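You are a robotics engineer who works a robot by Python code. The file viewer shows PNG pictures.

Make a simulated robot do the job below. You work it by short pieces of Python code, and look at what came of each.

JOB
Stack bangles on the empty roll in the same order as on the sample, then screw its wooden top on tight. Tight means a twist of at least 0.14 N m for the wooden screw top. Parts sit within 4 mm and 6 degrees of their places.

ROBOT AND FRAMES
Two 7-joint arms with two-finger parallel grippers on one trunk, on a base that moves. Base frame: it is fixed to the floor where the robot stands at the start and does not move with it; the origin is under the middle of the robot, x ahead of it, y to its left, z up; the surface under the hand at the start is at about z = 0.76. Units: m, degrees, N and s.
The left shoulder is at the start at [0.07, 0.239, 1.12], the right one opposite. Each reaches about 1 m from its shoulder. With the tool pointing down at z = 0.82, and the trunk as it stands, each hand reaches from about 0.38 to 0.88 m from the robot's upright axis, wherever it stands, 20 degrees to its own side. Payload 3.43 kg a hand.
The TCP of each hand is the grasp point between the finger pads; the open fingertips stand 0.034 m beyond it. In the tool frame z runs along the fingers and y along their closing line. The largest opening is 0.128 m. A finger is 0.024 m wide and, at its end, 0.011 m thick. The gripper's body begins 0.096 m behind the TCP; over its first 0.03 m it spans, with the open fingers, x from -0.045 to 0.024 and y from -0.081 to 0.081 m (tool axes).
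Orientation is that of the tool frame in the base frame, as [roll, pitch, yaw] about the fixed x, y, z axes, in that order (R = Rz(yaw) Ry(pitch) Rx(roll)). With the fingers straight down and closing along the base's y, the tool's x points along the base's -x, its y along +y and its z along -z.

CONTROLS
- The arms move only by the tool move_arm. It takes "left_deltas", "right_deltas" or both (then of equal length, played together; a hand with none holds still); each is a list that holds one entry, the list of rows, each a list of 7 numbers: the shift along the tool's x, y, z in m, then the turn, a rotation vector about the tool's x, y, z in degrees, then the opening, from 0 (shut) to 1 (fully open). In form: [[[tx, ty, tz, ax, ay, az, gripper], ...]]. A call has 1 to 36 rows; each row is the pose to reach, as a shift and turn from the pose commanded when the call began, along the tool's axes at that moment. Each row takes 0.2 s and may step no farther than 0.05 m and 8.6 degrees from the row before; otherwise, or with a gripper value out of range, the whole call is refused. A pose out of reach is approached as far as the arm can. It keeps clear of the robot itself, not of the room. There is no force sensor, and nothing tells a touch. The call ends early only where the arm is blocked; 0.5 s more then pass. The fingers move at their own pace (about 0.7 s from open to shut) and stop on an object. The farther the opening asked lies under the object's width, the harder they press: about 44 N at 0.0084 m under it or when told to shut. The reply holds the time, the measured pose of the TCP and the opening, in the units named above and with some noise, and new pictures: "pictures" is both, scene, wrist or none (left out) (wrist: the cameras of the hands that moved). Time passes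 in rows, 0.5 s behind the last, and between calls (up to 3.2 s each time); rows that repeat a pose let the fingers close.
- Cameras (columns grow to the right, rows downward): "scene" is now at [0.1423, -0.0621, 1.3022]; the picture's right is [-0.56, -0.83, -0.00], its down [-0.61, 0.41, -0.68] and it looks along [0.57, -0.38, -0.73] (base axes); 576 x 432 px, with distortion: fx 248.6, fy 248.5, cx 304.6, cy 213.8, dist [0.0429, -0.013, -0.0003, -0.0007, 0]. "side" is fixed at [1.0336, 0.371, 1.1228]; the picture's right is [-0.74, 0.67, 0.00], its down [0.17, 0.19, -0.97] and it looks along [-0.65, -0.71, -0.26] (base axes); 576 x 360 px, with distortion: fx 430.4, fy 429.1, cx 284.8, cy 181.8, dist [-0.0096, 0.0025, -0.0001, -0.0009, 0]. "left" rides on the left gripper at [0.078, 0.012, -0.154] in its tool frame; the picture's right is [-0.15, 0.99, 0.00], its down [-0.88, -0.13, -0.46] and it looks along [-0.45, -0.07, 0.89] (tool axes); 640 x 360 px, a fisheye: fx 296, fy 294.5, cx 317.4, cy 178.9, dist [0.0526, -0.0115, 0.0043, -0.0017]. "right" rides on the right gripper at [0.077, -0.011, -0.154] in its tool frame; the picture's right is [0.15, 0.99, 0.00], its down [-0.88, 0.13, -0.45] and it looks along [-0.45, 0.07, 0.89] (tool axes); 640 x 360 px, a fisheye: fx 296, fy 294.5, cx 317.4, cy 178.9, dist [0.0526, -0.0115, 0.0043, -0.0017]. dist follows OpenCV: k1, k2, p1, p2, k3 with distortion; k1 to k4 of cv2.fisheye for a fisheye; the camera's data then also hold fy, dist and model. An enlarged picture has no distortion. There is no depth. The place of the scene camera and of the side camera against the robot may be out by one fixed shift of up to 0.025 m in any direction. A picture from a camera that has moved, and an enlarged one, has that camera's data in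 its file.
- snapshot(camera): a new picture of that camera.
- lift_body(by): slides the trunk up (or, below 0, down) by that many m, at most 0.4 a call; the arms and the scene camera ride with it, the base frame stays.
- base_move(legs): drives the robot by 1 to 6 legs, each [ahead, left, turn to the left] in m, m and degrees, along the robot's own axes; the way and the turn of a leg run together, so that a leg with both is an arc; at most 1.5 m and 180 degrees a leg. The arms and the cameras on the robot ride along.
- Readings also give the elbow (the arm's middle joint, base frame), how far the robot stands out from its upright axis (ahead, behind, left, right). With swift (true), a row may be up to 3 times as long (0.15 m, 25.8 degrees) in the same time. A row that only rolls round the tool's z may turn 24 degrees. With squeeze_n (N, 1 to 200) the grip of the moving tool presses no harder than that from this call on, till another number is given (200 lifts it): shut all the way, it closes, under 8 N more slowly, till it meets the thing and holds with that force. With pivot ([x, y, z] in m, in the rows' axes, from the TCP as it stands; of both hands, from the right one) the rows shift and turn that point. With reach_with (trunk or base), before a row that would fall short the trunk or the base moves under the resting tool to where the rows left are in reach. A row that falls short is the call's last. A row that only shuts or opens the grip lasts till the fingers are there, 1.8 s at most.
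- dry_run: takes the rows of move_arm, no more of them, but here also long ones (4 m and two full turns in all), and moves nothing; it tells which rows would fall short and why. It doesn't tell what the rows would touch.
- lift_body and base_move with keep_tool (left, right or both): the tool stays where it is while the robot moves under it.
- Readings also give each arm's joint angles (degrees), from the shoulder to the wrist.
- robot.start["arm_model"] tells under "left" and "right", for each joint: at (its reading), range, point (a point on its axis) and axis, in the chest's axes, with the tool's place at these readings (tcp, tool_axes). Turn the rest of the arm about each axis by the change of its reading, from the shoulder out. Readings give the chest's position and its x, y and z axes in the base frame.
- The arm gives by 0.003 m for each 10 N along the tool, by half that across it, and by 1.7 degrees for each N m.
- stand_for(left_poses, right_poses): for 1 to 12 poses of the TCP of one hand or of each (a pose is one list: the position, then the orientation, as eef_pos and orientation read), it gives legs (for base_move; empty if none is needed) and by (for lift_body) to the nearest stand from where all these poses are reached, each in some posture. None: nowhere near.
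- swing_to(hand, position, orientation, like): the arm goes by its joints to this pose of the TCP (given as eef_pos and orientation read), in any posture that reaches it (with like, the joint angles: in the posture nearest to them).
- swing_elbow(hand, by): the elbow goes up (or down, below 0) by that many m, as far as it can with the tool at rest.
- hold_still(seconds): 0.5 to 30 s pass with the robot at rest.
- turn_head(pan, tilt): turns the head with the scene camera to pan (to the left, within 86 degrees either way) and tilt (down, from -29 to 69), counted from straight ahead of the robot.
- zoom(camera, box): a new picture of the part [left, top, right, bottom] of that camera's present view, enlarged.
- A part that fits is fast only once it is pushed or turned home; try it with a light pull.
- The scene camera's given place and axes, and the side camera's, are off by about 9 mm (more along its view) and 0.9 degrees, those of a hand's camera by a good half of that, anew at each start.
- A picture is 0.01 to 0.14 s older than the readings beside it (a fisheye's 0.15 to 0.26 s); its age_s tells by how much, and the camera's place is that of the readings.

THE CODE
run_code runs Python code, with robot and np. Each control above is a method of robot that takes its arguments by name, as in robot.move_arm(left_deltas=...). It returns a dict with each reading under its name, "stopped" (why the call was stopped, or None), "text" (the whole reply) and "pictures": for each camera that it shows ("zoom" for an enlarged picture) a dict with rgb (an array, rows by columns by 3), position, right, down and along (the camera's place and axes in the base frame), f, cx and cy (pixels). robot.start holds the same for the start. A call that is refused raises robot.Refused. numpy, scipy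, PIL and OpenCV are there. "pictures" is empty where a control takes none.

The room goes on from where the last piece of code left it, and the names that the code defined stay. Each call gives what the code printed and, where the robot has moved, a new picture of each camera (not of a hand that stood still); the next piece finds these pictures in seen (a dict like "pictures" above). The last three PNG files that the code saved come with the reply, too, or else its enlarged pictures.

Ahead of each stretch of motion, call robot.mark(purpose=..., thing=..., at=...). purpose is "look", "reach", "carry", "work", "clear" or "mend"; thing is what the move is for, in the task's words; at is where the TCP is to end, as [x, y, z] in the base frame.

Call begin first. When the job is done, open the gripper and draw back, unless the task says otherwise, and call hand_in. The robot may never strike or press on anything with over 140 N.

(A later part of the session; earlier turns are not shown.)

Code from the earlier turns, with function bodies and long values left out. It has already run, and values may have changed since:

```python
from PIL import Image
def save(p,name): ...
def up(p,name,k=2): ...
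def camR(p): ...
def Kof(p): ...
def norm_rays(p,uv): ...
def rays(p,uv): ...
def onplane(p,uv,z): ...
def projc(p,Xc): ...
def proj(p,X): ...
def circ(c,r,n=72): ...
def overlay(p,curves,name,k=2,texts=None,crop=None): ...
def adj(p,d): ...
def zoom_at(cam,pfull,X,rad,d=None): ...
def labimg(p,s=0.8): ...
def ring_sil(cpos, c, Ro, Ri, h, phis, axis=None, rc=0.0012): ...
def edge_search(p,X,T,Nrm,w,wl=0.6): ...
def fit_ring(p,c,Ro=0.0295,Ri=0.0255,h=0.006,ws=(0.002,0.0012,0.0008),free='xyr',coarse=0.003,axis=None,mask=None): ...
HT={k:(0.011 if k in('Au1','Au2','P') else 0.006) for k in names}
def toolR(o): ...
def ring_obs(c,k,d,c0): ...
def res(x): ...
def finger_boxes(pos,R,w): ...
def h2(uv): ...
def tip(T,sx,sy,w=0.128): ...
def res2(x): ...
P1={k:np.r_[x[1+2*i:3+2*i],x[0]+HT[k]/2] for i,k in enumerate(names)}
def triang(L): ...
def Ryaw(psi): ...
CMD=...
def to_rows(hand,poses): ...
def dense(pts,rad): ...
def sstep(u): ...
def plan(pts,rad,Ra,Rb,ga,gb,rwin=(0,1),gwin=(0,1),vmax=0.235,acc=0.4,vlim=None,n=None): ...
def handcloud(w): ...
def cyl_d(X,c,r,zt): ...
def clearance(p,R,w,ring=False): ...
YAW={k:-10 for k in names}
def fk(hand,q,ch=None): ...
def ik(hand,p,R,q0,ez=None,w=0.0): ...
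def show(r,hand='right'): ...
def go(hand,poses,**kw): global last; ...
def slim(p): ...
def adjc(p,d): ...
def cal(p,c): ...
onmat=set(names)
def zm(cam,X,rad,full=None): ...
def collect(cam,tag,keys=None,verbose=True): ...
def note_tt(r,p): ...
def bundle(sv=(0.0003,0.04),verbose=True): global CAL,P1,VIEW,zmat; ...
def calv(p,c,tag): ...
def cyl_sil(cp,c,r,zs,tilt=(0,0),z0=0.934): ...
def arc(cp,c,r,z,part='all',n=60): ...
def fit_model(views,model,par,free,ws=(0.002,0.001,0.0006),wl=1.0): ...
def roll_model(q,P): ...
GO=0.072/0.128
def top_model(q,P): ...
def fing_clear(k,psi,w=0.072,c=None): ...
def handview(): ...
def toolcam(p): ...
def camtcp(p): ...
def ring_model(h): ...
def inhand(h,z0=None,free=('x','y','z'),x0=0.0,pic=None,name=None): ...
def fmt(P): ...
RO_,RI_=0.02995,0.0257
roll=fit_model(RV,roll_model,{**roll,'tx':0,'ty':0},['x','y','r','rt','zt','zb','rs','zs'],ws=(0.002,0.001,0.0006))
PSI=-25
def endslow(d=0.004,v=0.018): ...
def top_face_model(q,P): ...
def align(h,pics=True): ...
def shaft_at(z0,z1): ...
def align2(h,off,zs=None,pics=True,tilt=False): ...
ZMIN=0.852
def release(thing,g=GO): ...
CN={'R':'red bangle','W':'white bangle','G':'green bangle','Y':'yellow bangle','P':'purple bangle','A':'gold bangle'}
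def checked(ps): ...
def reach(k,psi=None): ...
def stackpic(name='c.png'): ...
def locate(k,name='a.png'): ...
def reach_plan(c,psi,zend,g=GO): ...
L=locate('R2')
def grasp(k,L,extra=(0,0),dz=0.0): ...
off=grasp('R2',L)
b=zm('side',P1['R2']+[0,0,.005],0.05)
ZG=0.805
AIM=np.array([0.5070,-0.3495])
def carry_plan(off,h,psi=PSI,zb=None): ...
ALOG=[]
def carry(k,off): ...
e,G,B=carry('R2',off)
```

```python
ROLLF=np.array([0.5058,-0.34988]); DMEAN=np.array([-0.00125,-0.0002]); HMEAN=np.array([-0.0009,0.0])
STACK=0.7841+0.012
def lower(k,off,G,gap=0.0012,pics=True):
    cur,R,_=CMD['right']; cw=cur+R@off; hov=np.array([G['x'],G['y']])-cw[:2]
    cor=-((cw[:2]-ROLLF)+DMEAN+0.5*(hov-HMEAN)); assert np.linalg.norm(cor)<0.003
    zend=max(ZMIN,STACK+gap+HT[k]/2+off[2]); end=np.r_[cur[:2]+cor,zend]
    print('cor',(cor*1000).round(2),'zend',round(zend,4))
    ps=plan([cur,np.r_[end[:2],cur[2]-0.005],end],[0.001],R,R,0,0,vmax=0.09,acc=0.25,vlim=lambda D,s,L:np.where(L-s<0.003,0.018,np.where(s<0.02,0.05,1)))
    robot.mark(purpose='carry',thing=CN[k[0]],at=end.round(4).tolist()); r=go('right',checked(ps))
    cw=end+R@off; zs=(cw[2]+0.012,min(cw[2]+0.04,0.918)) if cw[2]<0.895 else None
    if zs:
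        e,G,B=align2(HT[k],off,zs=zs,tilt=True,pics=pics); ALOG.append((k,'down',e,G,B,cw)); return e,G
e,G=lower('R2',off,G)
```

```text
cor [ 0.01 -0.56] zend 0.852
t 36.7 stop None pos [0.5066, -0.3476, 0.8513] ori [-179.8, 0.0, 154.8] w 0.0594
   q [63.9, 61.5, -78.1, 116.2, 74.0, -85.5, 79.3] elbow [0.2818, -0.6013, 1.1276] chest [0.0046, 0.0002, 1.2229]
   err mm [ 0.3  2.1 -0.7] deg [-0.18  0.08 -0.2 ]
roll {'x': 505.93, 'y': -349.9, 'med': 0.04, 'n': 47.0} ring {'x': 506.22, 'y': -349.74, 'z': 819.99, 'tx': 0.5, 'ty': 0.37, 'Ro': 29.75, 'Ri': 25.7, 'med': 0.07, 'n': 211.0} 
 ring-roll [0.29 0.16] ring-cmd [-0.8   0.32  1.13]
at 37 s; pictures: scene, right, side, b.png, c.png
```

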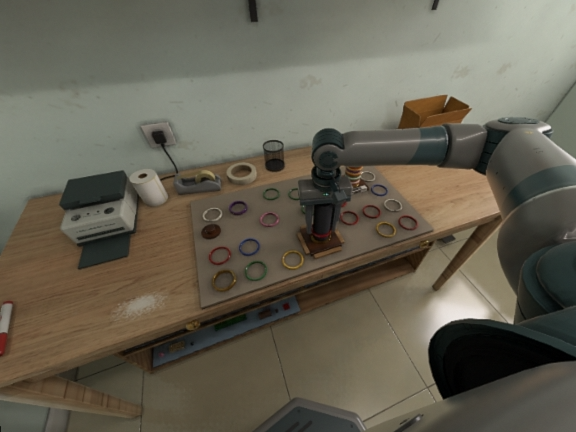

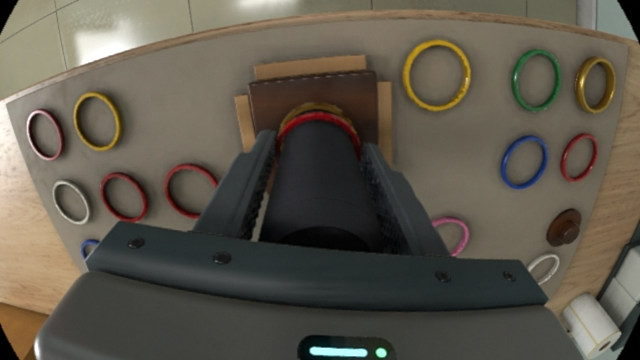

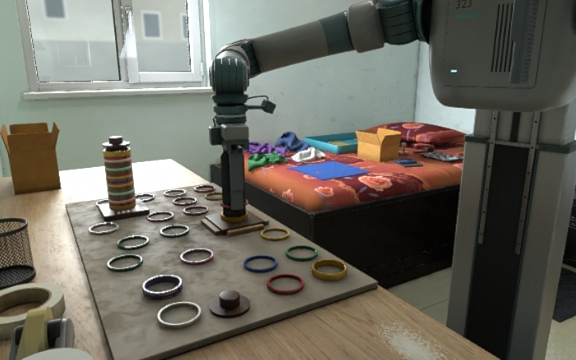

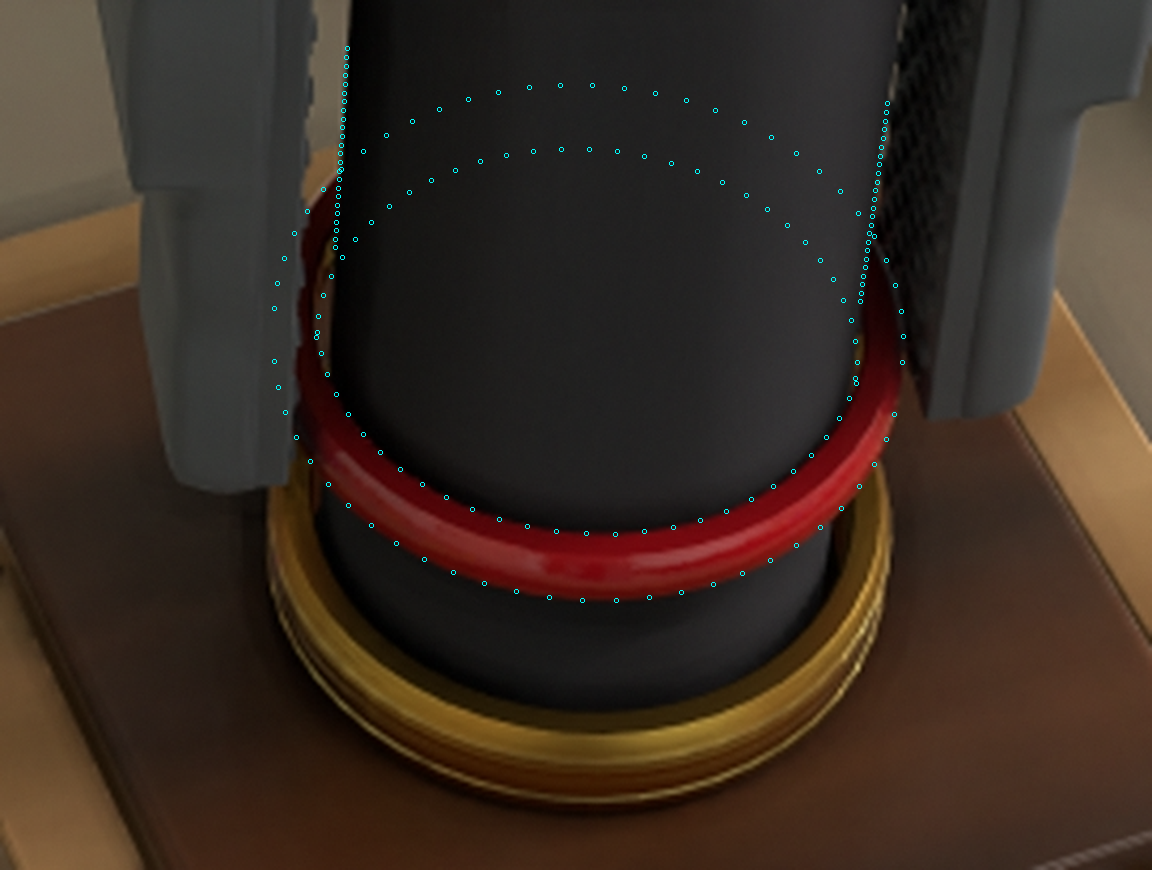

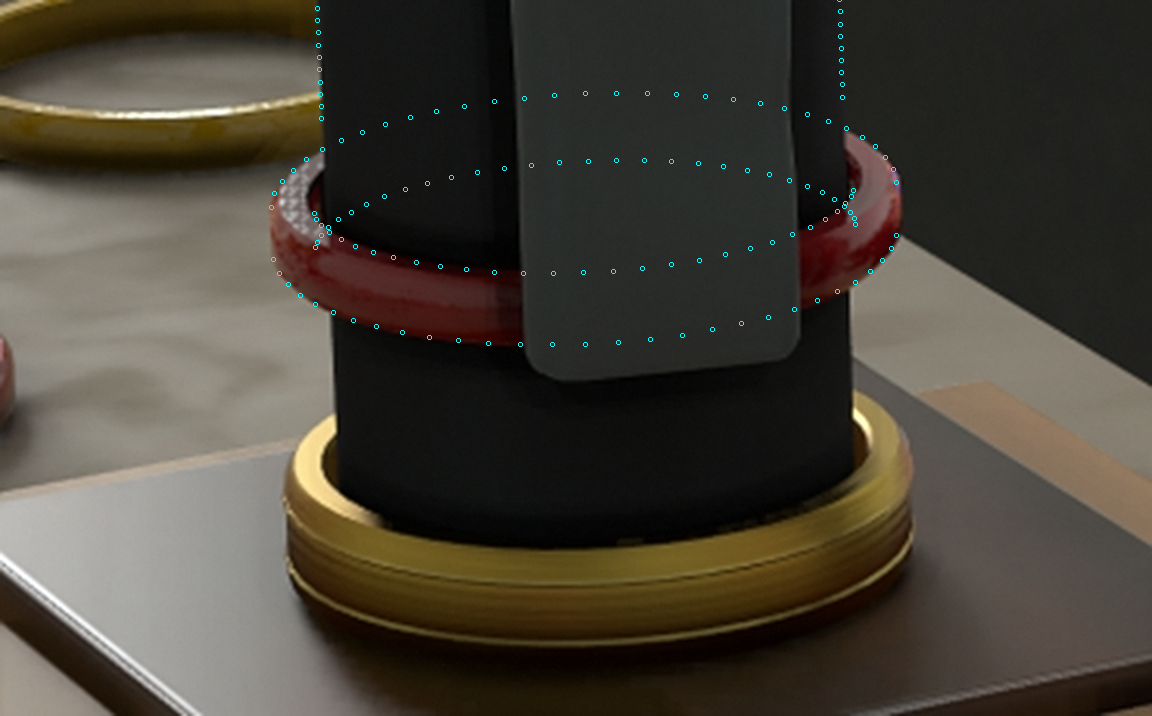

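```python
def best_yaw(k,c=None):
    c=P1[k][:2] if c is None else c; best=None
    for psi in range(-90,111,5):
        fc=fing_clear(k,psi,c=c)[0]; bc=min(min(v) for v in clearance(np.r_[c,ZG],Ryaw(psi),0.072).values())*1000
        sc=min(fc,10)*1.0+min(bc,28)*0.7-abs(psi-PSI)*0.06
        if best is None or sc>best[0]: best=(sc,psi,fc,round(bc,1))
    print(k,'yaw',best[1:]); return best[1]
placed=['Au2n']
def done(k):
    global STACK
    release(CN[k[0]]); placed.append(k); STACK+=HT[k]
done('R2')
YAW['W1']=best_yaw('W1'); reach('W1'); L=locate('W1'); stackpic()
```

```text
t 38.8 stop None pos [0.5075, -0.3494, 0.9919] ori [-179.9, 0.0, 154.8] w 0.0721
   q [77.4, 62.8, -72.1, 119.8, 88.2, -98.6, 81.1] elbow [0.2916, -0.6027, 1.1811] chest [0.0052, -0.0006, 1.22]
   err mm [ 1.2  0.3 -0.1] deg [-0.09  0.04 -0.2 ]
W1 yaw (-40, np.float64(9.9), np.float64(268.8))
reach rows 14 clear 0.0145 f 0.6 zt 1.018 ok True
t 42.8 stop None pos [0.7749, -0.1057, 0.8298] ori [-179.8, 0.1, 140.2] w 0.0721
   q [74.6, 9.7, -80.6, 46.7, 74.1, -84.2, 76.5] elbow [0.4854, -0.2806, 1.112] chest [0.0056, 0.0006, 1.2206]
   err mm [-1.3 -0.5 -0.2] deg [-0.22  0.05  0.2 ]
W1 hand cam shift [ 0.  -0.4  0. ] n 180 med 0.43
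at 43 s; pictures: scene, right, side, a.png, c.png
```

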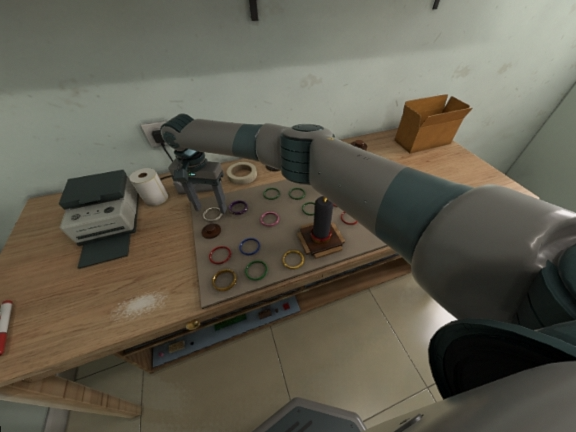

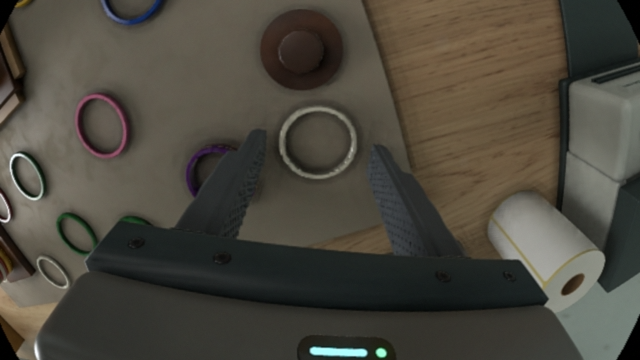

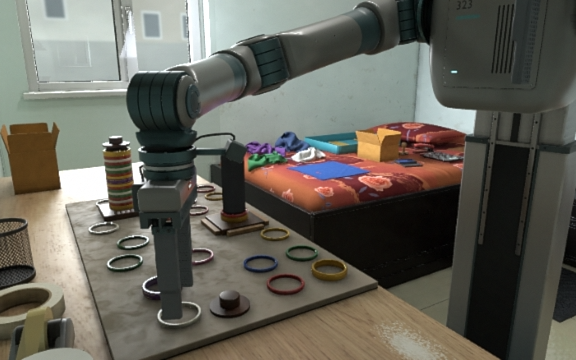

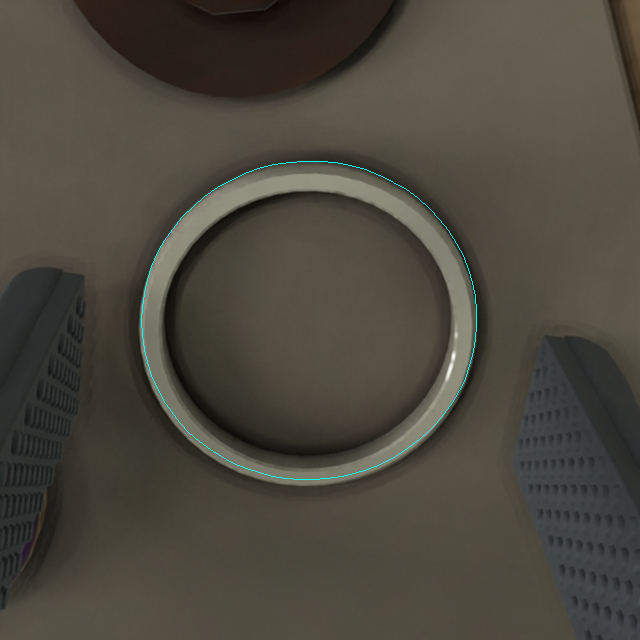

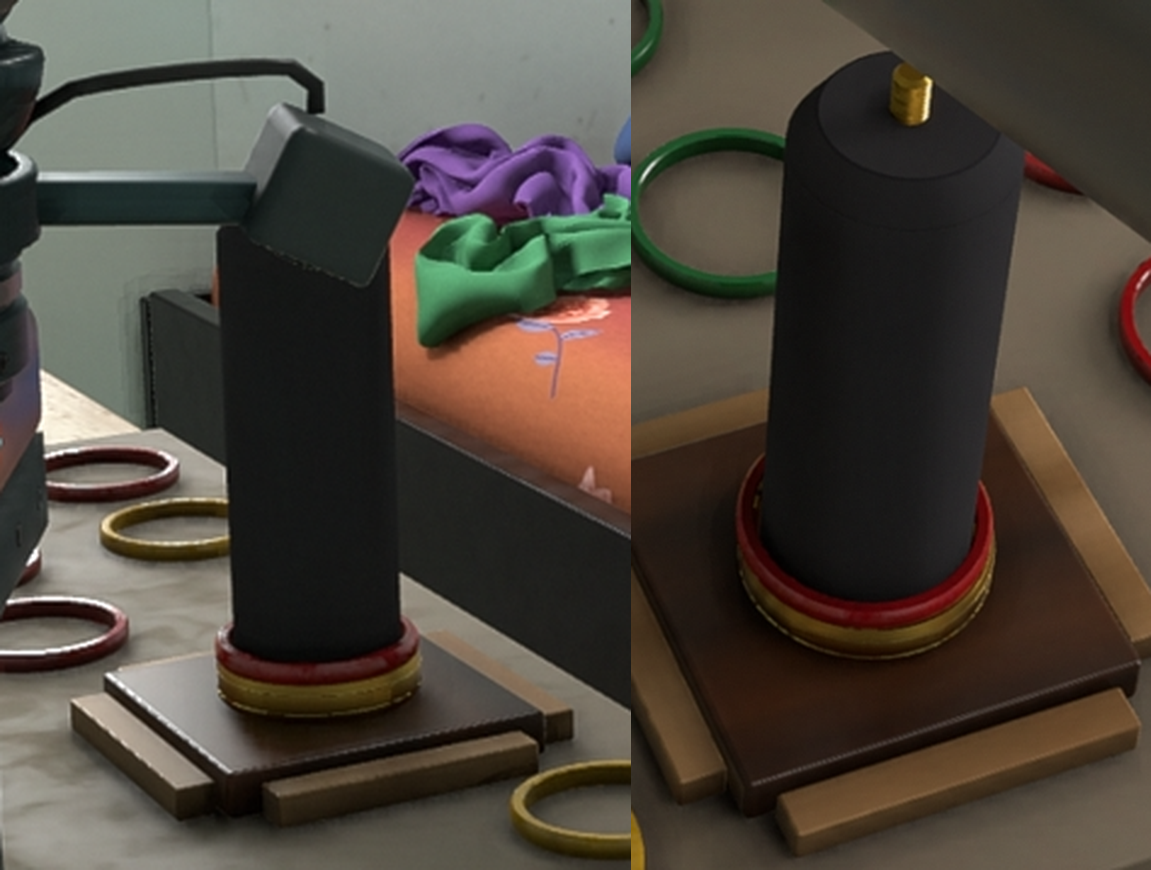

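```python
def top_ring_model(q,P):
    cp=np.array(q['position']); c=[P['x'],P['y']]; a0=np.arctan2(cp[1]-c[1],cp[0]-c[0])
    a=a0+np.linspace(-1.2,1.2,40); N=np.c_[np.cos(a),np.sin(a),0*a]; T=np.c_[-N[:,1],N[:,0],N[:,2]]
    inner=(np.array([*c,P['z']])+(RI_+0.0003)*N,T,N)
    return [np.concatenate(t) for t in zip(inner,cyl_sil(cp,c,0.0298,np.linspace(P['z']-0.004,P['z']-0.0025,6)))]
def stack_top(z0=None,name=None):
    z0=z0 or STACK; c=np.r_[ROLLF,z0]
    qs=cal(zm('scene',c,0.05),'scene'); qd=calv(zm('side',c,0.05),'side','start')
    F=fit_model([qs,qd],top_ring_model,dict(x=c[0],y=c[1],z=z0),['x','y','z'],ws=(0.002,0.001,0.0005),wl=0.6)
    print('stack top',fmt(F),'expected',round(z0*1000,1))
    if name: overlay(qd,[X[None] for X in top_ring_model(qd,F)[0]],name)
    return F
F=stack_top(name='st.png')
off=grasp('W1',L)
e,G,B=carry('W1',off)
assert abs(G['tx'])<0.06 and abs(G['ty'])<0.06 and np.linalg.norm(e)<0.003
e,G=lower('W1',off,G)
Image.open('st.png').save('a.png')
```

```text
stack top {'x': 506.36, 'y': -349.59, 'z': 802.43, 'med': 0.06, 'n': 99.0} expected 802.4
rel [ 1.  -0.1] move [ 0.5 -0. ]
t 45.3 stop None pos [0.7768, -0.1048, 0.8059] ori [180.0, 0.0, 140.3] w 0.0593
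   q [72.9, 8.2, -80.5, 43.0, 73.2, -82.1, 74.4] elbow [0.481, -0.2666, 1.0985] chest [0.0048, 0.0011, 1.2203]
   err mm [0.1 0.4 0.9] deg [ 0.  -0.   0.3]
inhand {'x': -1.0, 'y': -0.02, 'z': 32.38, 'tx': 0.0, 'ty': 0.0, 'Ro': 29.95, 'Ri': 25.7, 'med': 0.06, 'n': 187.0} tilt -0.1 -0.3
carry rows 15 clear 0.0234 r 0.19 zt 1.005 True
t 49.3 stop None pos [0.5075, -0.3488, 0.9724] ori [179.8, -0.1, 155.0] w 0.0593
   q [74.2, 62.9, -71.8, 119.9, 85.7, -96.9, 80.5] elbow [0.2885, -0.6078, 1.1721] chest [0.004, -0.0007, 1.2219]
   err mm [1.4 0.3 1.1] deg [ 0.22  0.01 -0.  ]
inhand {'x': -0.94, 'y': -0.04, 'z': 32.28, 'tx': 0.0, 'ty': 0.0, 'Ro': 29.95, 'Ri': 25.7, 'med': 0.04, 'n': 165.0} tilt 0.1 -0.2
roll {'x': 505.91, 'y': -349.81, 'med': 0.05, 'n': 89.0} ring {'x': 506.88, 'y': -350.08, 'z': 939.26, 'tx': 0.21, 'ty': -0.09, 'Ro': 29.75, 'Ri': 25.7, 'med': 0.08, 'n': 318.0} 
 ring-roll [ 0.97 -0.27] ring-cmd [-0.12 -0.58  0.38]
cor [-0.34  0.11] zend 0.852
t 51.7 stop None pos [0.5055, -0.3486, 0.8537] ori [179.9, -0.1, 155.1] w 0.0593
   q [64.6, 61.9, -78.3, 116.8, 74.6, -85.5, 79.2] elbow [0.2786, -0.601, 1.1257] chest [0.004, -0.0005, 1.2163]
   err mm [-0.3  0.3  1.7] deg [0.13 0.05 0.1 ]
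roll {'x': 506.03, 'y': -349.84, 'med': 0.06, 'n': 52.0} ring {'x': 505.13, 'y': -349.64, 'z': 820.6, 'tx': 1.4, 'ty': -0.18, 'Ro': 29.75, 'Ri': 25.7, 'med': 0.08, 'n': 211.0} 
 ring-roll [-0.9  0.2] ring-cmd [-1.53 -0.25  0.98]
at 52 s; pictures: scene, right, side, b.png, c.png, a.png
```

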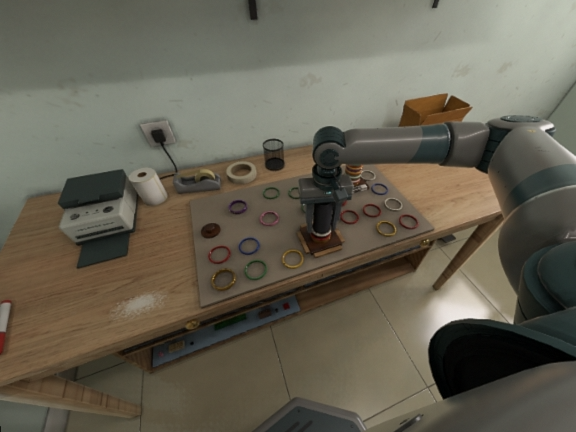

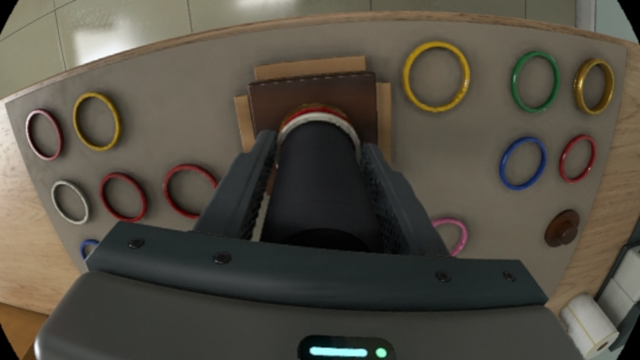

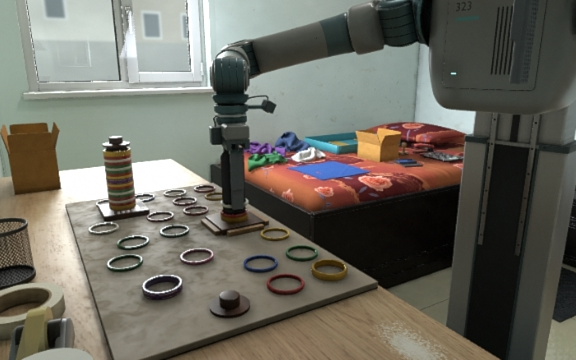

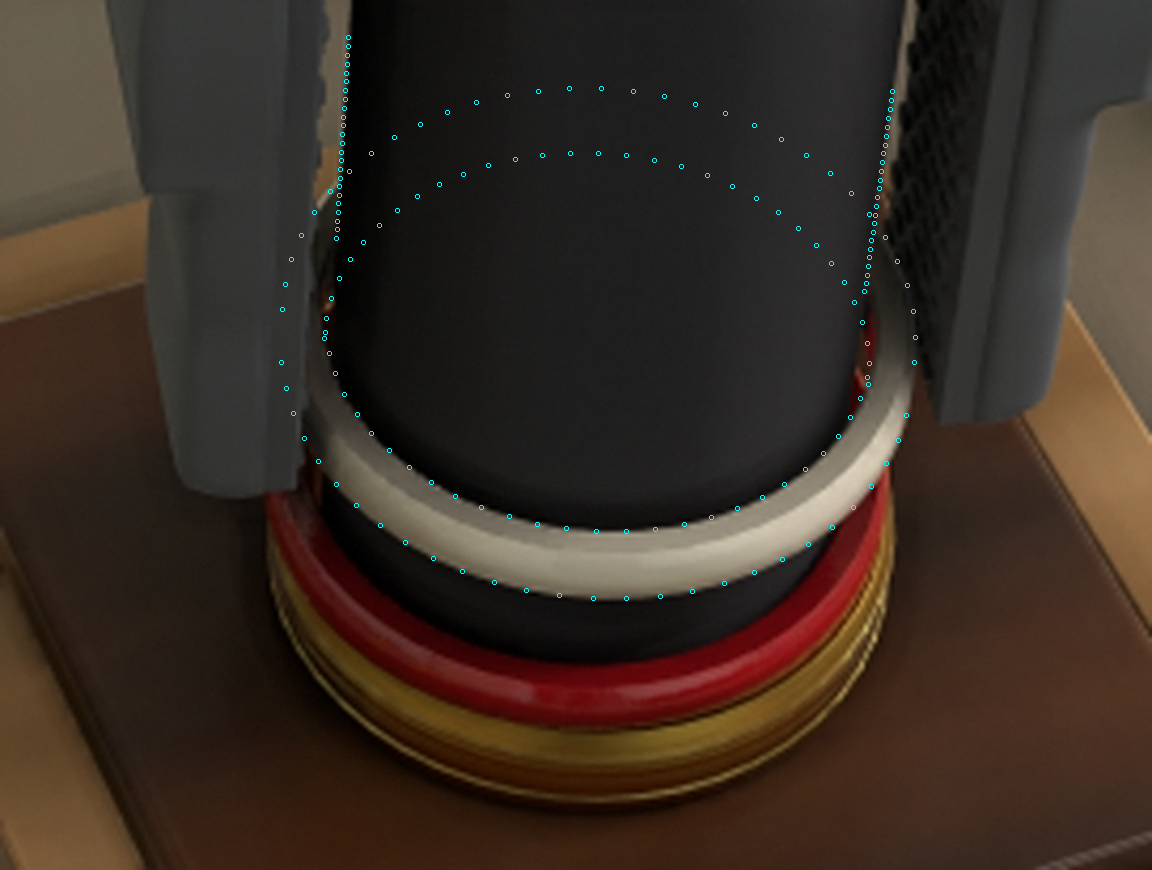

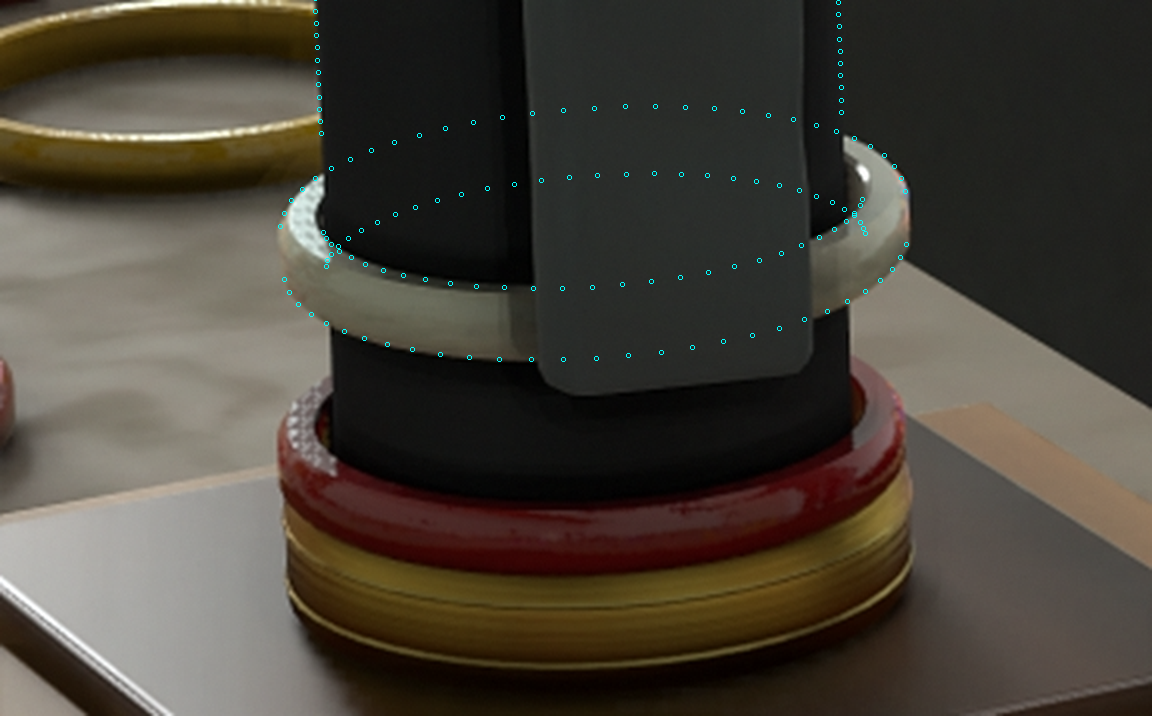

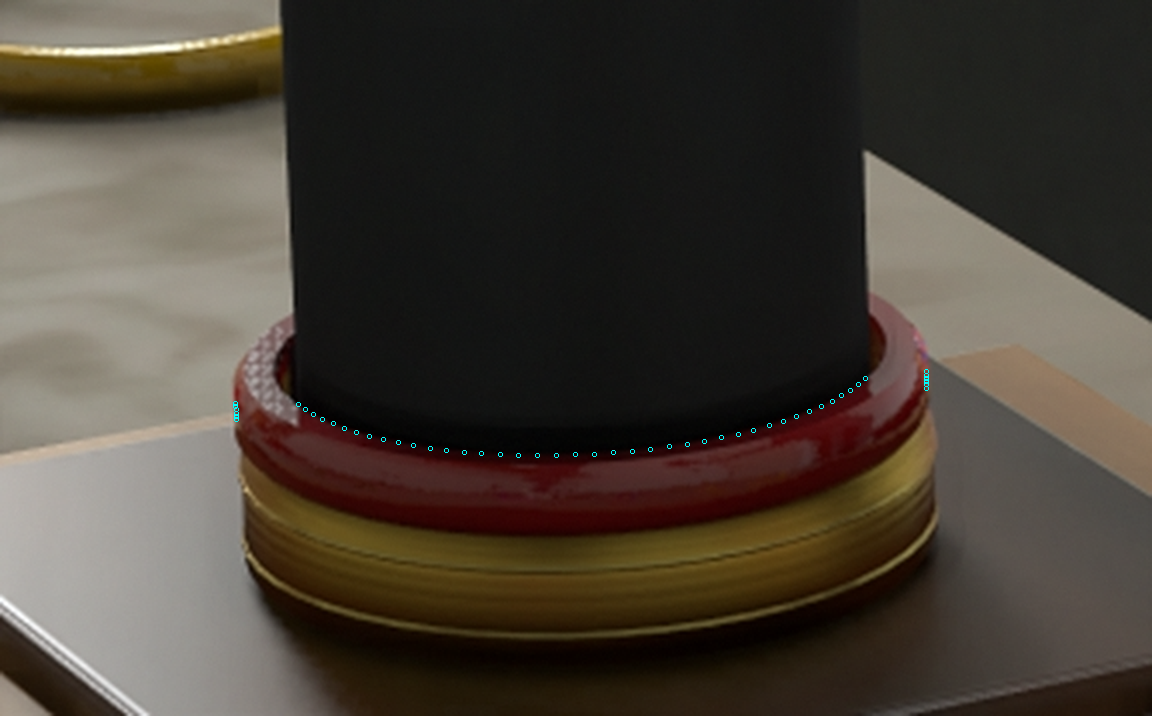

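```python
DMEAN=np.array([-0.00125,-0.0001]); HMEAN=np.array([-0.0007,-0.0002])
def panel(p,h=400,cw=None):
    im=Image.fromarray(p['rgb'])
    if cw: im=im.crop((im.width//2-cw,0,im.width//2+cw,im.height))
    return im.resize((int(im.width*h/im.height),h),Image.LANCZOS)
def compose(ims,name='a.png'):
    o=Image.new('RGB',(sum(i.width for i in ims),ims[0].height)); x=0
    for i in ims: o.paste(i,(x,0)); x+=i.width
    o.save(name)
def grasp(k,L,extra=(0,0),dz=0.0):
    p=handview(); T=camtcp(p); cur,R,g=CMD['right']
    rel=L['c'][:2]-T[0][:2]; d=0.5*(rel+(P1[k][:2]-cur[:2]))+np.array(extra)
    print('rel',(rel*1000).round(1),'move',(d*1000).round(1)); assert np.linalg.norm(d)<0.008
    zg=ZG+dz; H=cur[2]-zg; ps=[]
    for fz,fx in [(0.72,0.6),(0.36,1),(0.11,1),(0.02,1),(0,1)]: ps.append((np.r_[cur[:2]+d*fx,zg+H*fz],R,g))
    ps.append((ps[-1][0],R,0.0))
    robot.mark(purpose='reach',thing=CN[k[0]],at=ps[-1][0].round(4).tolist()); r=go('right',ps,squeeze_n=10)
    z=robot.zoom(camera='right',box=[258,90,382,214])['pictures']['zoom']; PAN.append(panel(z)); compose(PAN)
    P=inhand(HT[k],pic=z); print('inhand',fmt(P))
    assert 0.057<r['right_grip_width']<0.0605 and P['n']>90 and abs(P['y'])<0.001 and abs(P['x'])<0.006 and 0.026<P['z']<0.0337
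    onmat.discard(k); return np.array([P['x'],P['y'],P['z']])
def carry(k,off):
    ps=checked(carry_plan(off,HT[k])); robot.mark(purpose='carry',thing=CN[k[0]],at=ps[-1][0].round(4).tolist()); r=go('right',ps)
    assert 0.057<r['right_grip_width']<0.0605
    P=inhand(HT[k]); print('inhand',fmt(P))
    e,G,B=align2(HT[k],off,zs=(max(0.895,STACK+0.003),0.92) if STACK<0.91 else (0.919,0.9215),tilt=True,pics=False); ALOG.append((k,'hover',e,G,B,CMD['right'][0]+CMD['right'][1]@off))
    return e,G,B,np.array([P['x'],P['y'],P['z']])
def lower(k,off,G,gap=0.0005):
    cur,R,_=CMD['right']; cw=cur+R@off; hov=np.array([G['x'],G['y']])-cw[:2]
    zend=max(ZMIN,STACK+gap+HT[k]/2+off[2]); u=np.clip((cur[2]-zend)/0.08,0,1)
    cor=-((cw[:2]-ROLLF)+u*(DMEAN+0.25*(hov-HMEAN))+(1-u)*(0.5*hov+0.5*DMEAN)); assert np.linalg.norm(cor)<0.003
    end=np.r_[cur[:2]+cor,zend]; print('cor',(cor*1000).round(2),'zend',round(zend,4))
    ps=plan([cur,np.r_[end[:2],cur[2]-0.005],end],[0.001],R,R,0,0,vmax=0.09,acc=0.25,vlim=lambda D,s,L:np.where(L-s<0.003,0.018,np.where(s<0.02,0.05,1)))
    robot.mark(purpose='carry',thing=CN[k[0]],at=end.round(4).tolist()); r=go('right',checked(ps))
    cw=end+R@off; zs=(cw[2]+0.012,min(cw[2]+0.04,0.92)) if cw[2]<0.9 else (0.919,0.9215)
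    e,G,B=align2(HT[k],off,zs=zs,tilt=True,pics=False); ALOG.append((k,'down',e,G,B,cw))
    print('gap under the bangle mm',round((G['z']-HT[k]/2-STACK)*1000,1))
    PAN.append(panel(zm('side',cw-[0,0,0.01],0.06),cw=190)); compose(PAN)
    return e,G
def fetch(k,psi=None):
    global PAN,off,L,STACK
    YAW[k]=best_yaw(k) if psi is None else psi
    reach(k); PAN=[panel(zm('scene',[0.506,-0.35,0.85],0.135),cw=130)]; compose(PAN)
    L=locate(k,name=None)
    if L is None or L['n']<90 or np.linalg.norm(L['c']-P1[k])>0.0025:
        PAN.append(panel(robot.zoom(camera='right',box=[220,40,420,240])['pictures']['zoom'])); compose(PAN); raise RuntimeError('bangle not where expected')
    place(k)
def place(k,**kw):
    global off
    off=grasp(k,L,dz=0.001 if HT[k]>0.01 else 0,**kw)
    e,G,B,off2=carry(k,off)
    assert abs(G['tx'])<0.05 and abs(G['ty'])<0.05 and np.linalg.norm(np.array([G['x'],G['y']])-ROLLF)<0.003 and np.linalg.norm(off2-off)<0.002
    off=(off+off2)/2
    lower(k,off,G)
def done(k):
    global STACK
    release(CN[k[0]]); placed.append(k); STACK+=HT[k]
    F=stack_top(); assert abs(F['z']-STACK)<0.002; STACK=0.5*(STACK+F['z'])
done('W1'); fetch('R1')
```

```text
t 53.8 stop None pos [0.5055, -0.3497, 0.9921] ori [179.9, -0.1, 155.1] w 0.0723
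   q [76.5, 63.0, -71.4, 120.2, 88.0, -98.5, 80.9] elbow [0.2873, -0.6065, 1.1815] chest [0.0042, -0.0006, 1.2221]
   err mm [-0.3 -0.8  0.1] deg [0.13 0.05 0.1 ]
stack top {'x': 505.19, 'y': -349.3, 'z': 809.06, 'med': 0.06, 'n': 99.0} expected 808.7
R1 yaw (-40, np.float64(9.9), np.float64(194.2))
reach rows 13 clear 0.0149 f 0.75 zt 1.018 ok True
t 57.5 stop None pos [0.6107, -0.0719, 0.8301] ori [-179.9, -0.2, 140.0] w 0.0723
   q [69.4, 22.5, -82.7, 92.0, 71.0, -89.7, 108.3] elbow [0.4512, -0.3723, 1.0806] chest [0.0054, 0.0009, 1.2196]
   err mm [ 0.6 -1.4  0.1] deg [0.05 0.22 0.  ]
R1 hand cam shift [ 0.5 -1.2  0. ] n 97 med 1.13
rel [ 0.8 -0.2] move [ 0.4 -0.1]
t 59.9 stop None pos [0.6107, -0.0702, 0.8065] ori [-180.0, -0.1, 140.0] w 0.0592
   q [67.5, 22.1, -83.3, 90.4, 69.1, -88.0, 107.4] elbow [0.4473, -0.3686, 1.066] chest [0.0049, 0.0009, 1.2196]
   err mm [0.2 0.4 1.5] deg [ 0.06  0.08 -0.  ]
inhand {'x': -0.41, 'y': -0.02, 'z': 33.07, 'tx': 0.0, 'ty': 0.0, 'Ro': 29.95, 'Ri': 25.7, 'med': 0.08, 'n': 114.0}
carry rows 14 clear 0.024 r 0.19 zt 1.006 True
t 63.6 stop None pos [0.5068, -0.3491, 0.973] ori [-179.9, -0.2, 154.9] w 0.0592
   q [74.9, 62.9, -72.3, 119.9, 86.0, -97.0, 80.6] elbow [0.2863, -0.609, 1.1734] chest [0.0046, -0.0, 1.222]
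   err mm [0.2 0.2 1.1] deg [-0.01  0.22 -0.1 ]
inhand {'x': -0.37, 'y': -0.06, 'z': 32.38, 'tx': 0.0, 'ty': 0.0, 'Ro': 29.95, 'Ri': 25.7, 'med': 0.09, 'n': 174.0}
roll {'x': 505.96, 'y': -349.82, 'med': 0.04, 'n': 88.0} ring {'x': 506.26, 'y': -350.43, 'z': 940.44, 'tx': 0.1, 'ty': 0.11, 'Ro': 29.75, 'Ri': 25.7, 'med': 0.07, 'n': 335.0} 
 ring-roll [ 0.3  -0.62] ring-cmd [-0.74 -0.93  1.56]
cor [ 0.08 -0.09] zend 0.852
t 66.1 stop None pos [0.507, -0.3497, 0.8517] ori [-179.9, -0.2, 154.9] w 0.0592
   q [64.9, 61.6, -78.8, 116.5, 74.5, -85.5, 79.3] elbow [0.2844, -0.6014, 1.1251] chest [0.0035, 0.0005, 1.218]
   err mm [ 0.3 -0.3 -0.3] deg [-0.01  0.22 -0.1 ]
roll {'x': 506.02, 'y': -349.83, 'med': 0.06, 'n': 50.0} ring {'x': 506.07, 'y': -349.15, 'z': 819.44, 'tx': 0.43, 'ty': 0.57, 'Ro': 29.75, 'Ri': 25.7, 'med': 0.09, 'n': 208.0} 
 ring-roll [0.05 0.68] ring-cmd [-0.98  0.45  0.17]
gap under the bangle mm 7.4
at 66 s; pictures: scene, side, a.png
```

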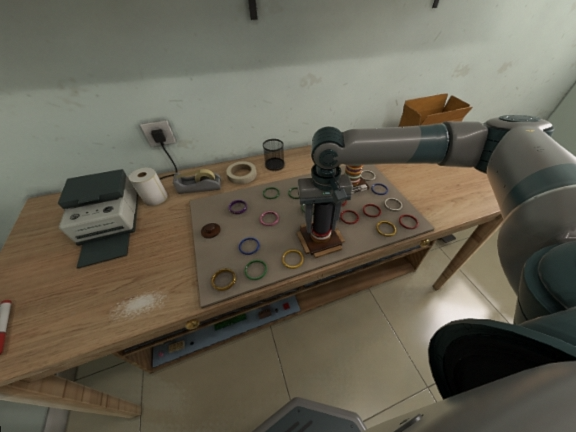

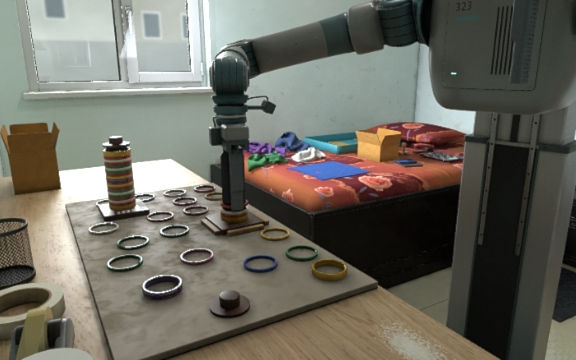

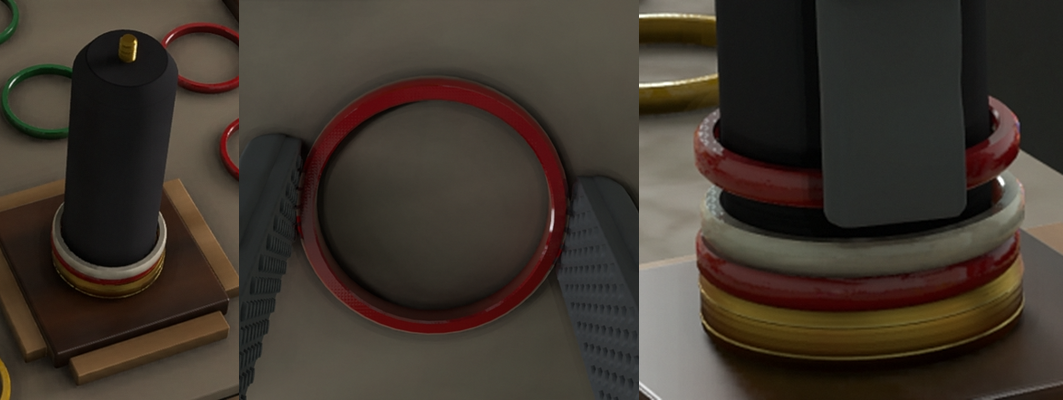

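```python
ZG=0.8043; DMEAN=np.array([-0.0012,0.0001])
def fetch(k,psi=None):
    global PAN,off,L,STACK
    YAW[k]=best_yaw(k) if psi is None else psi
    reach(k); PAN=[panel(zm('scene',[0.506,-0.35,0.85],0.135),cw=130)]; compose(PAN)
    L=locate(k,name=None)
    if L is None or L['n']<70 or np.linalg.norm(L['c']-P1[k])>0.0025:
        PAN.append(panel(robot.zoom(camera='right',box=[220,40,420,240])['pictures']['zoom'])); compose(PAN); raise RuntimeError('bangle not where expected')
    place(k)
def show(r,hand='right'):
    e=np.array(r[hand+'_eef_pos'])-CMD[hand][0]
    print('t',r.get('clock'),r.get('stopped'),'pos',r[hand+'_eef_pos'],'err',(e*1000).round(1),'w',r[hand+'_grip_width'],'q',np.round(r[hand+'_joint angles']).astype(int),'elbow z',r[hand+'_elbow'][2])
done('R1'); fetch('G4')
```

```text
t 68.2 None pos [0.5062, -0.3503, 0.993] err [-0.5 -0.9  1. ] w 0.0723 q [ 77  63 -72 120  88 -99  81] elbow z 1.1803
stack top {'x': 506.25, 'y': -348.79, 'z': 815.5, 'med': 0.06, 'n': 104.0} expected 815.2
G4 yaw (-40, np.float64(9.9), np.float64(106.1))
reach rows 11 clear 0.013 f 0.4 zt 0.998 ok True
t 70.8 None pos [0.5097, -0.1355, 0.8289] err [ 0.1  0.9 -0.4] w 0.0723 q [ 66  35 -84 115  69 -91 118] elbow z 1.0738
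G4 hand cam shift [-1.  0.  0.] n 63 med 1.69
Traceback (most recent call last):
  File "code41", line 14, in <module>
    done('R1'); fetch('G4')
                ~~~~~^^^^^^
  File "code41", line 9, in fetch
    PAN.append(panel(robot.zoom(camera='right',box=[220,40,420,240])['pictures']['zoom'])); compose(PAN); raise RuntimeError('bangle not where expected')
                                                                                                          ^^^^^^^^^^^^^^^^^^^^^^^^^^^^^^^^^^^^^^^^^^^^^^^
RuntimeError: bangle not where expected
at 71 s; pictures: scene, right, side, a.png
```

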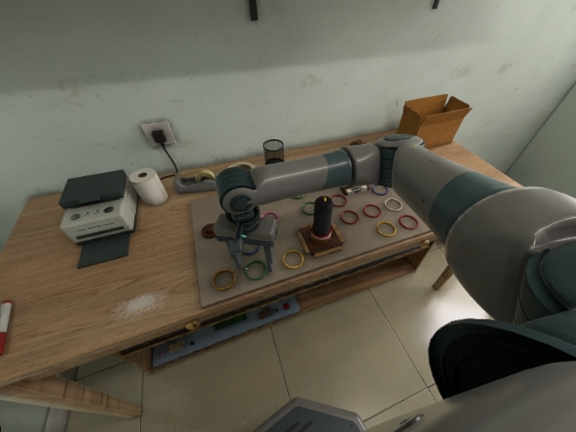

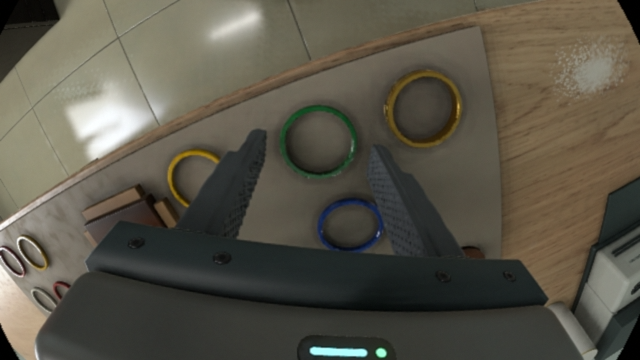

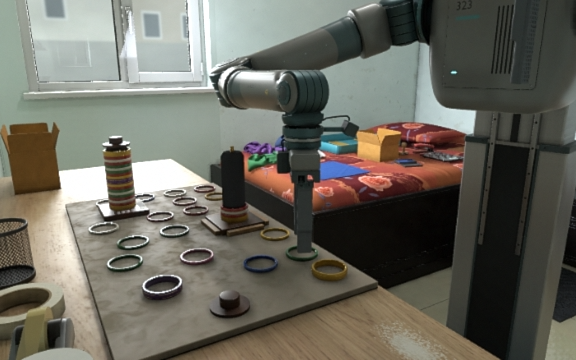

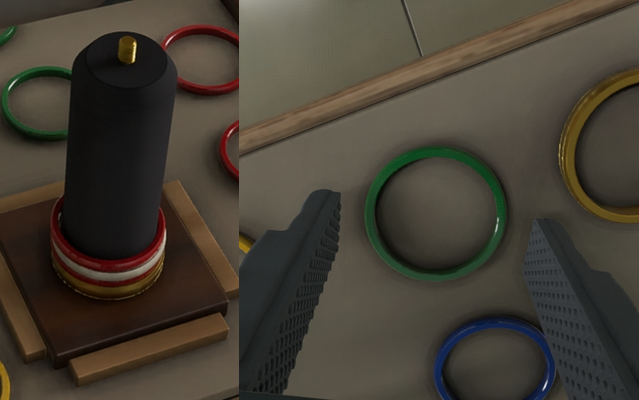

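```python
def locate(k,name=None):
    z=robot.zoom(camera='right',box=[250,72,392,214])['pictures']['zoom']; q=cal(z,'right')
    r=fit_ring(q,P1[k],RO_,RI_,HT[k],free='xyr',coarse=0.004)
    if r is None or abs(r['Ro']-RO_)>0.001 or abs(r['Ri']-RI_)>0.001: print(k,'not found'); return None
    print(k,'hand cam shift',((r['c']-P1[k])*1000).round(1),'n',r['n'],'R',round(r['Ro']*1000,1),round(r['Ri']*1000,1)); return r
L=locate('G4'); PAN=[]; place('G4')
```

```text
G4 hand cam shift [-1.2 -0.1  0. ] n 143 R 29.2 25.5
rel [0.3 0.2] move [0.2 0.1]
t 73.3 None pos [0.5091, -0.1357, 0.8063] err [-0.6  0.6  2. ] w 0.0591 q [ 64  35 -85 113  67 -89 117] elbow z 1.0609
inhand {'x': -0.46, 'y': -0.04, 'z': 32.43, 'tx': 0.0, 'ty': 0.0, 'Ro': 29.95, 'Ri': 25.7, 'med': 0.07, 'n': 137.0}
carry rows 13 clear 0.0235 r 0.19 zt 1.005 True
t 76.3 None pos [0.507, -0.3488, 0.9713] err [ 0.4  0.5 -0. ] w 0.0591 q [ 76  63 -74 120  86 -96  81] elbow z 1.1755
inhand {'x': -0.49, 'y': -0.04, 'z': 32.29, 'tx': 0.0, 'ty': 0.0, 'Ro': 29.95, 'Ri': 25.7, 'med': 0.07, 'n': 178.0}
roll {'x': 506.08, 'y': -349.66, 'med': 0.04, 'n': 89.0} ring {'x': 506.36, 'y': -349.01, 'z': 939.29, 'tx': -0.02, 'ty': 0.03, 'Ro': 29.75, 'Ri': 25.7, 'med': 0.06, 'n': 337.0} 
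 ring-roll [0.28 0.65] ring-cmd [-0.64  0.49  0.42]
cor [-0.03 -0.64] zend 0.852
t 78.7 None pos [0.5059, -0.3498, 0.8528] err [-0.7  0.1  0.8] w 0.0591 q [ 65  62 -79 116  74 -85  79] elbow z 1.1283
roll {'x': 506.04, 'y': -349.93, 'med': 0.03, 'n': 53.0} ring {'x': 505.89, 'y': -350.56, 'z': 819.06, 'tx': 1.05, 'ty': 0.93, 'Ro': 29.75, 'Ri': 25.7, 'med': 0.1, 'n': 169.0} 
 ring-roll [-0.15 -0.63] ring-cmd [-1.1  -0.41 -0.58]
gap under the bangle mm 0.6
at 79 s; pictures: scene, right, side, a.png
```

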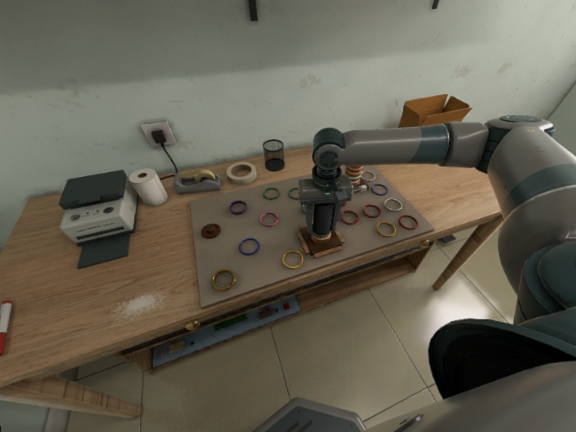

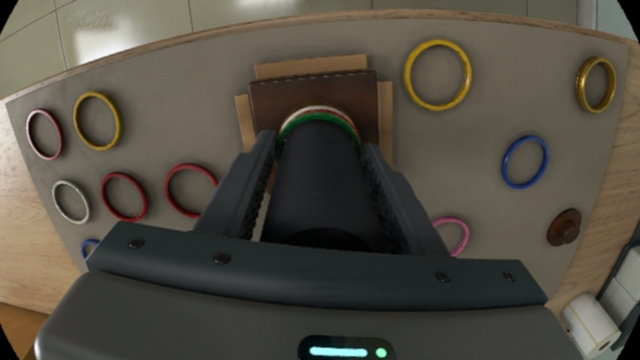

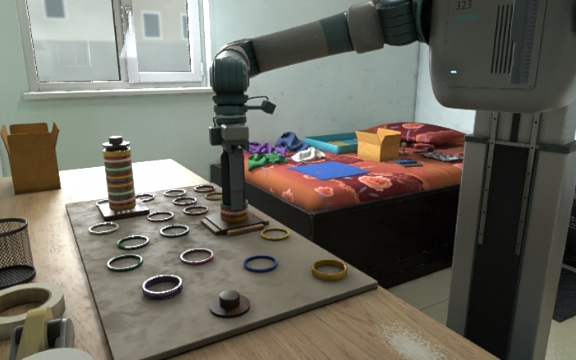

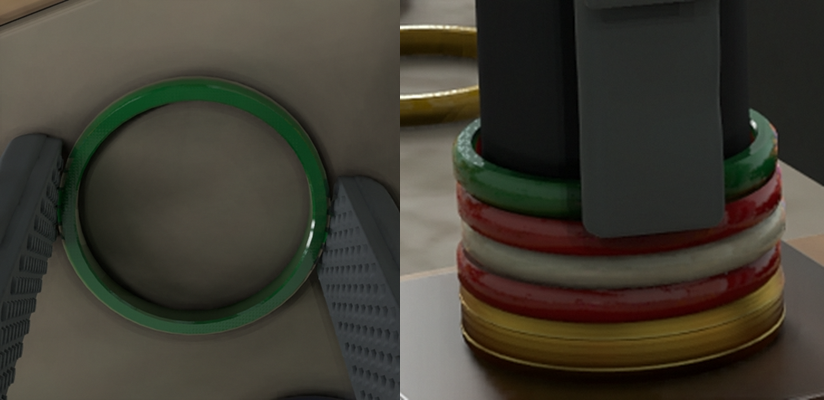

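```python
ZG=0.8058
def roundtrip(k,psi):
    p=np.r_[P1[k][:2],ZG]; rp=np.r_[AIM,1.0]; cur=CMD['right'][0]; R=Ryaw(psi); Rp=Ryaw(PSI); Rm=Ryaw((psi+PSI)/2)
    mid=(p+rp)/2; mid[2]=1.0
    t=robot.dry_run(right_deltas=[to_rows('right',[(mid,Rm,GO),(p+[0,0,.12],R,GO),(p,R,GO),(p+[0,0,.12],R,GO),(mid,Rm,GO),(rp,Rp,GO),(rp-[0,0,.15],Rp,GO),(rp,Rp,GO),(np.r_[P1['Au1'][:2],0.9],Rp,GO),(np.r_[P1['P'][:2],0.81],Rp,GO)])])['text']
    assert 'every row is in reach' in t,t
_fetch=fetch
def fetch(k,psi=None):
    psi=best_yaw(k) if psi is None else psi; roundtrip(k,psi); _fetch(k,psi)
done('G4'); fetch('W4')
```

```text
t 80.8 None pos [0.5034, -0.3501, 0.992] err [-3.2 -0.2  0. ] w 0.0724 q [ 78  63 -73 120  89 -98  81] elbow z 1.1828
stack top {'x': 505.95, 'y': -350.14, 'z': 821.98, 'med': 0.06, 'n': 97.0} expected 821.6
W4 yaw (-40, np.float64(10.1), np.float64(63.9))
reach rows 14 clear 0.0128 f 0.12 zt 0.998 ok True
t 84.0 None pos [0.4883, -0.6482, 0.8321] err [-1.5 -0.3  1.3] w 0.0724 q [ 63  80 -81  88  86 -72  48] elbow z 1.1743
W4 hand cam shift [ 0.2 -0.8  0. ] n 175 R 29.9 25.9
rel [ 1.2 -1.2] move [ 0.6 -0.6]
t 86.3 None pos [0.4909, -0.6477, 0.8066] err [0.4 0.8 0.8] w 0.0596 q [ 60  79 -81  85  86 -69  47] elbow z 1.1667
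inhand {'x': 0.36, 'y': -0.03, 'z': 32.26, 'tx': 0.0, 'ty': 0.0, 'Ro': 29.95, 'Ri': 25.7, 'med': 0.06, 'n': 184.0}
carry rows 14 clear 0.0235 r 0.19 zt 1.005 True
t 89.6 None pos [0.5072, -0.3476, 0.9717] err [-0.1  2.   0.6] w 0.0596 q [ 76  63 -74 120  86 -96  81] elbow z 1.1748
inhand {'x': 0.45, 'y': -0.05, 'z': 32.13, 'tx': 0.0, 'ty': 0.0, 'Ro': 29.95, 'Ri': 25.7, 'med': 0.04, 'n': 166.0}
roll {'x': 505.95, 'y': -349.92, 'med': 0.04, 'n': 88.0} ring {'x': 505.77, 'y': -349.27, 'z': 939.85, 'tx': 0.24, 'ty': 0.02, 'Ro': 29.75, 'Ri': 25.7, 'med': 0.07, 'n': 321.0} 
 ring-roll [-0.18  0.64] ring-cmd [-1.23  0.23  0.98]
cor [ 0.17 -0.59] zend 0.8577
t 91.8 None pos [0.5081, -0.3506, 0.8576] err [ 0.6 -0.4 -0.1] w 0.0596 q [ 66  62 -79 116  75 -86  79] elbow z 1.1315
roll {'x': 506.14, 'y': -349.94, 'med': 0.06, 'n': 43.0} ring {'x': 506.44, 'y': -350.48, 'z': 825.51, 'tx': 0.48, 'ty': 0.27, 'Ro': 29.75, 'Ri': 25.7, 'med': 0.08, 'n': 209.0} 
 ring-roll [ 0.3  -0.54] ring-cmd [-0.68 -0.39  0.05]
gap under the bangle mm 0.5
at 92 s; pictures: scene, right, side, a.png
```

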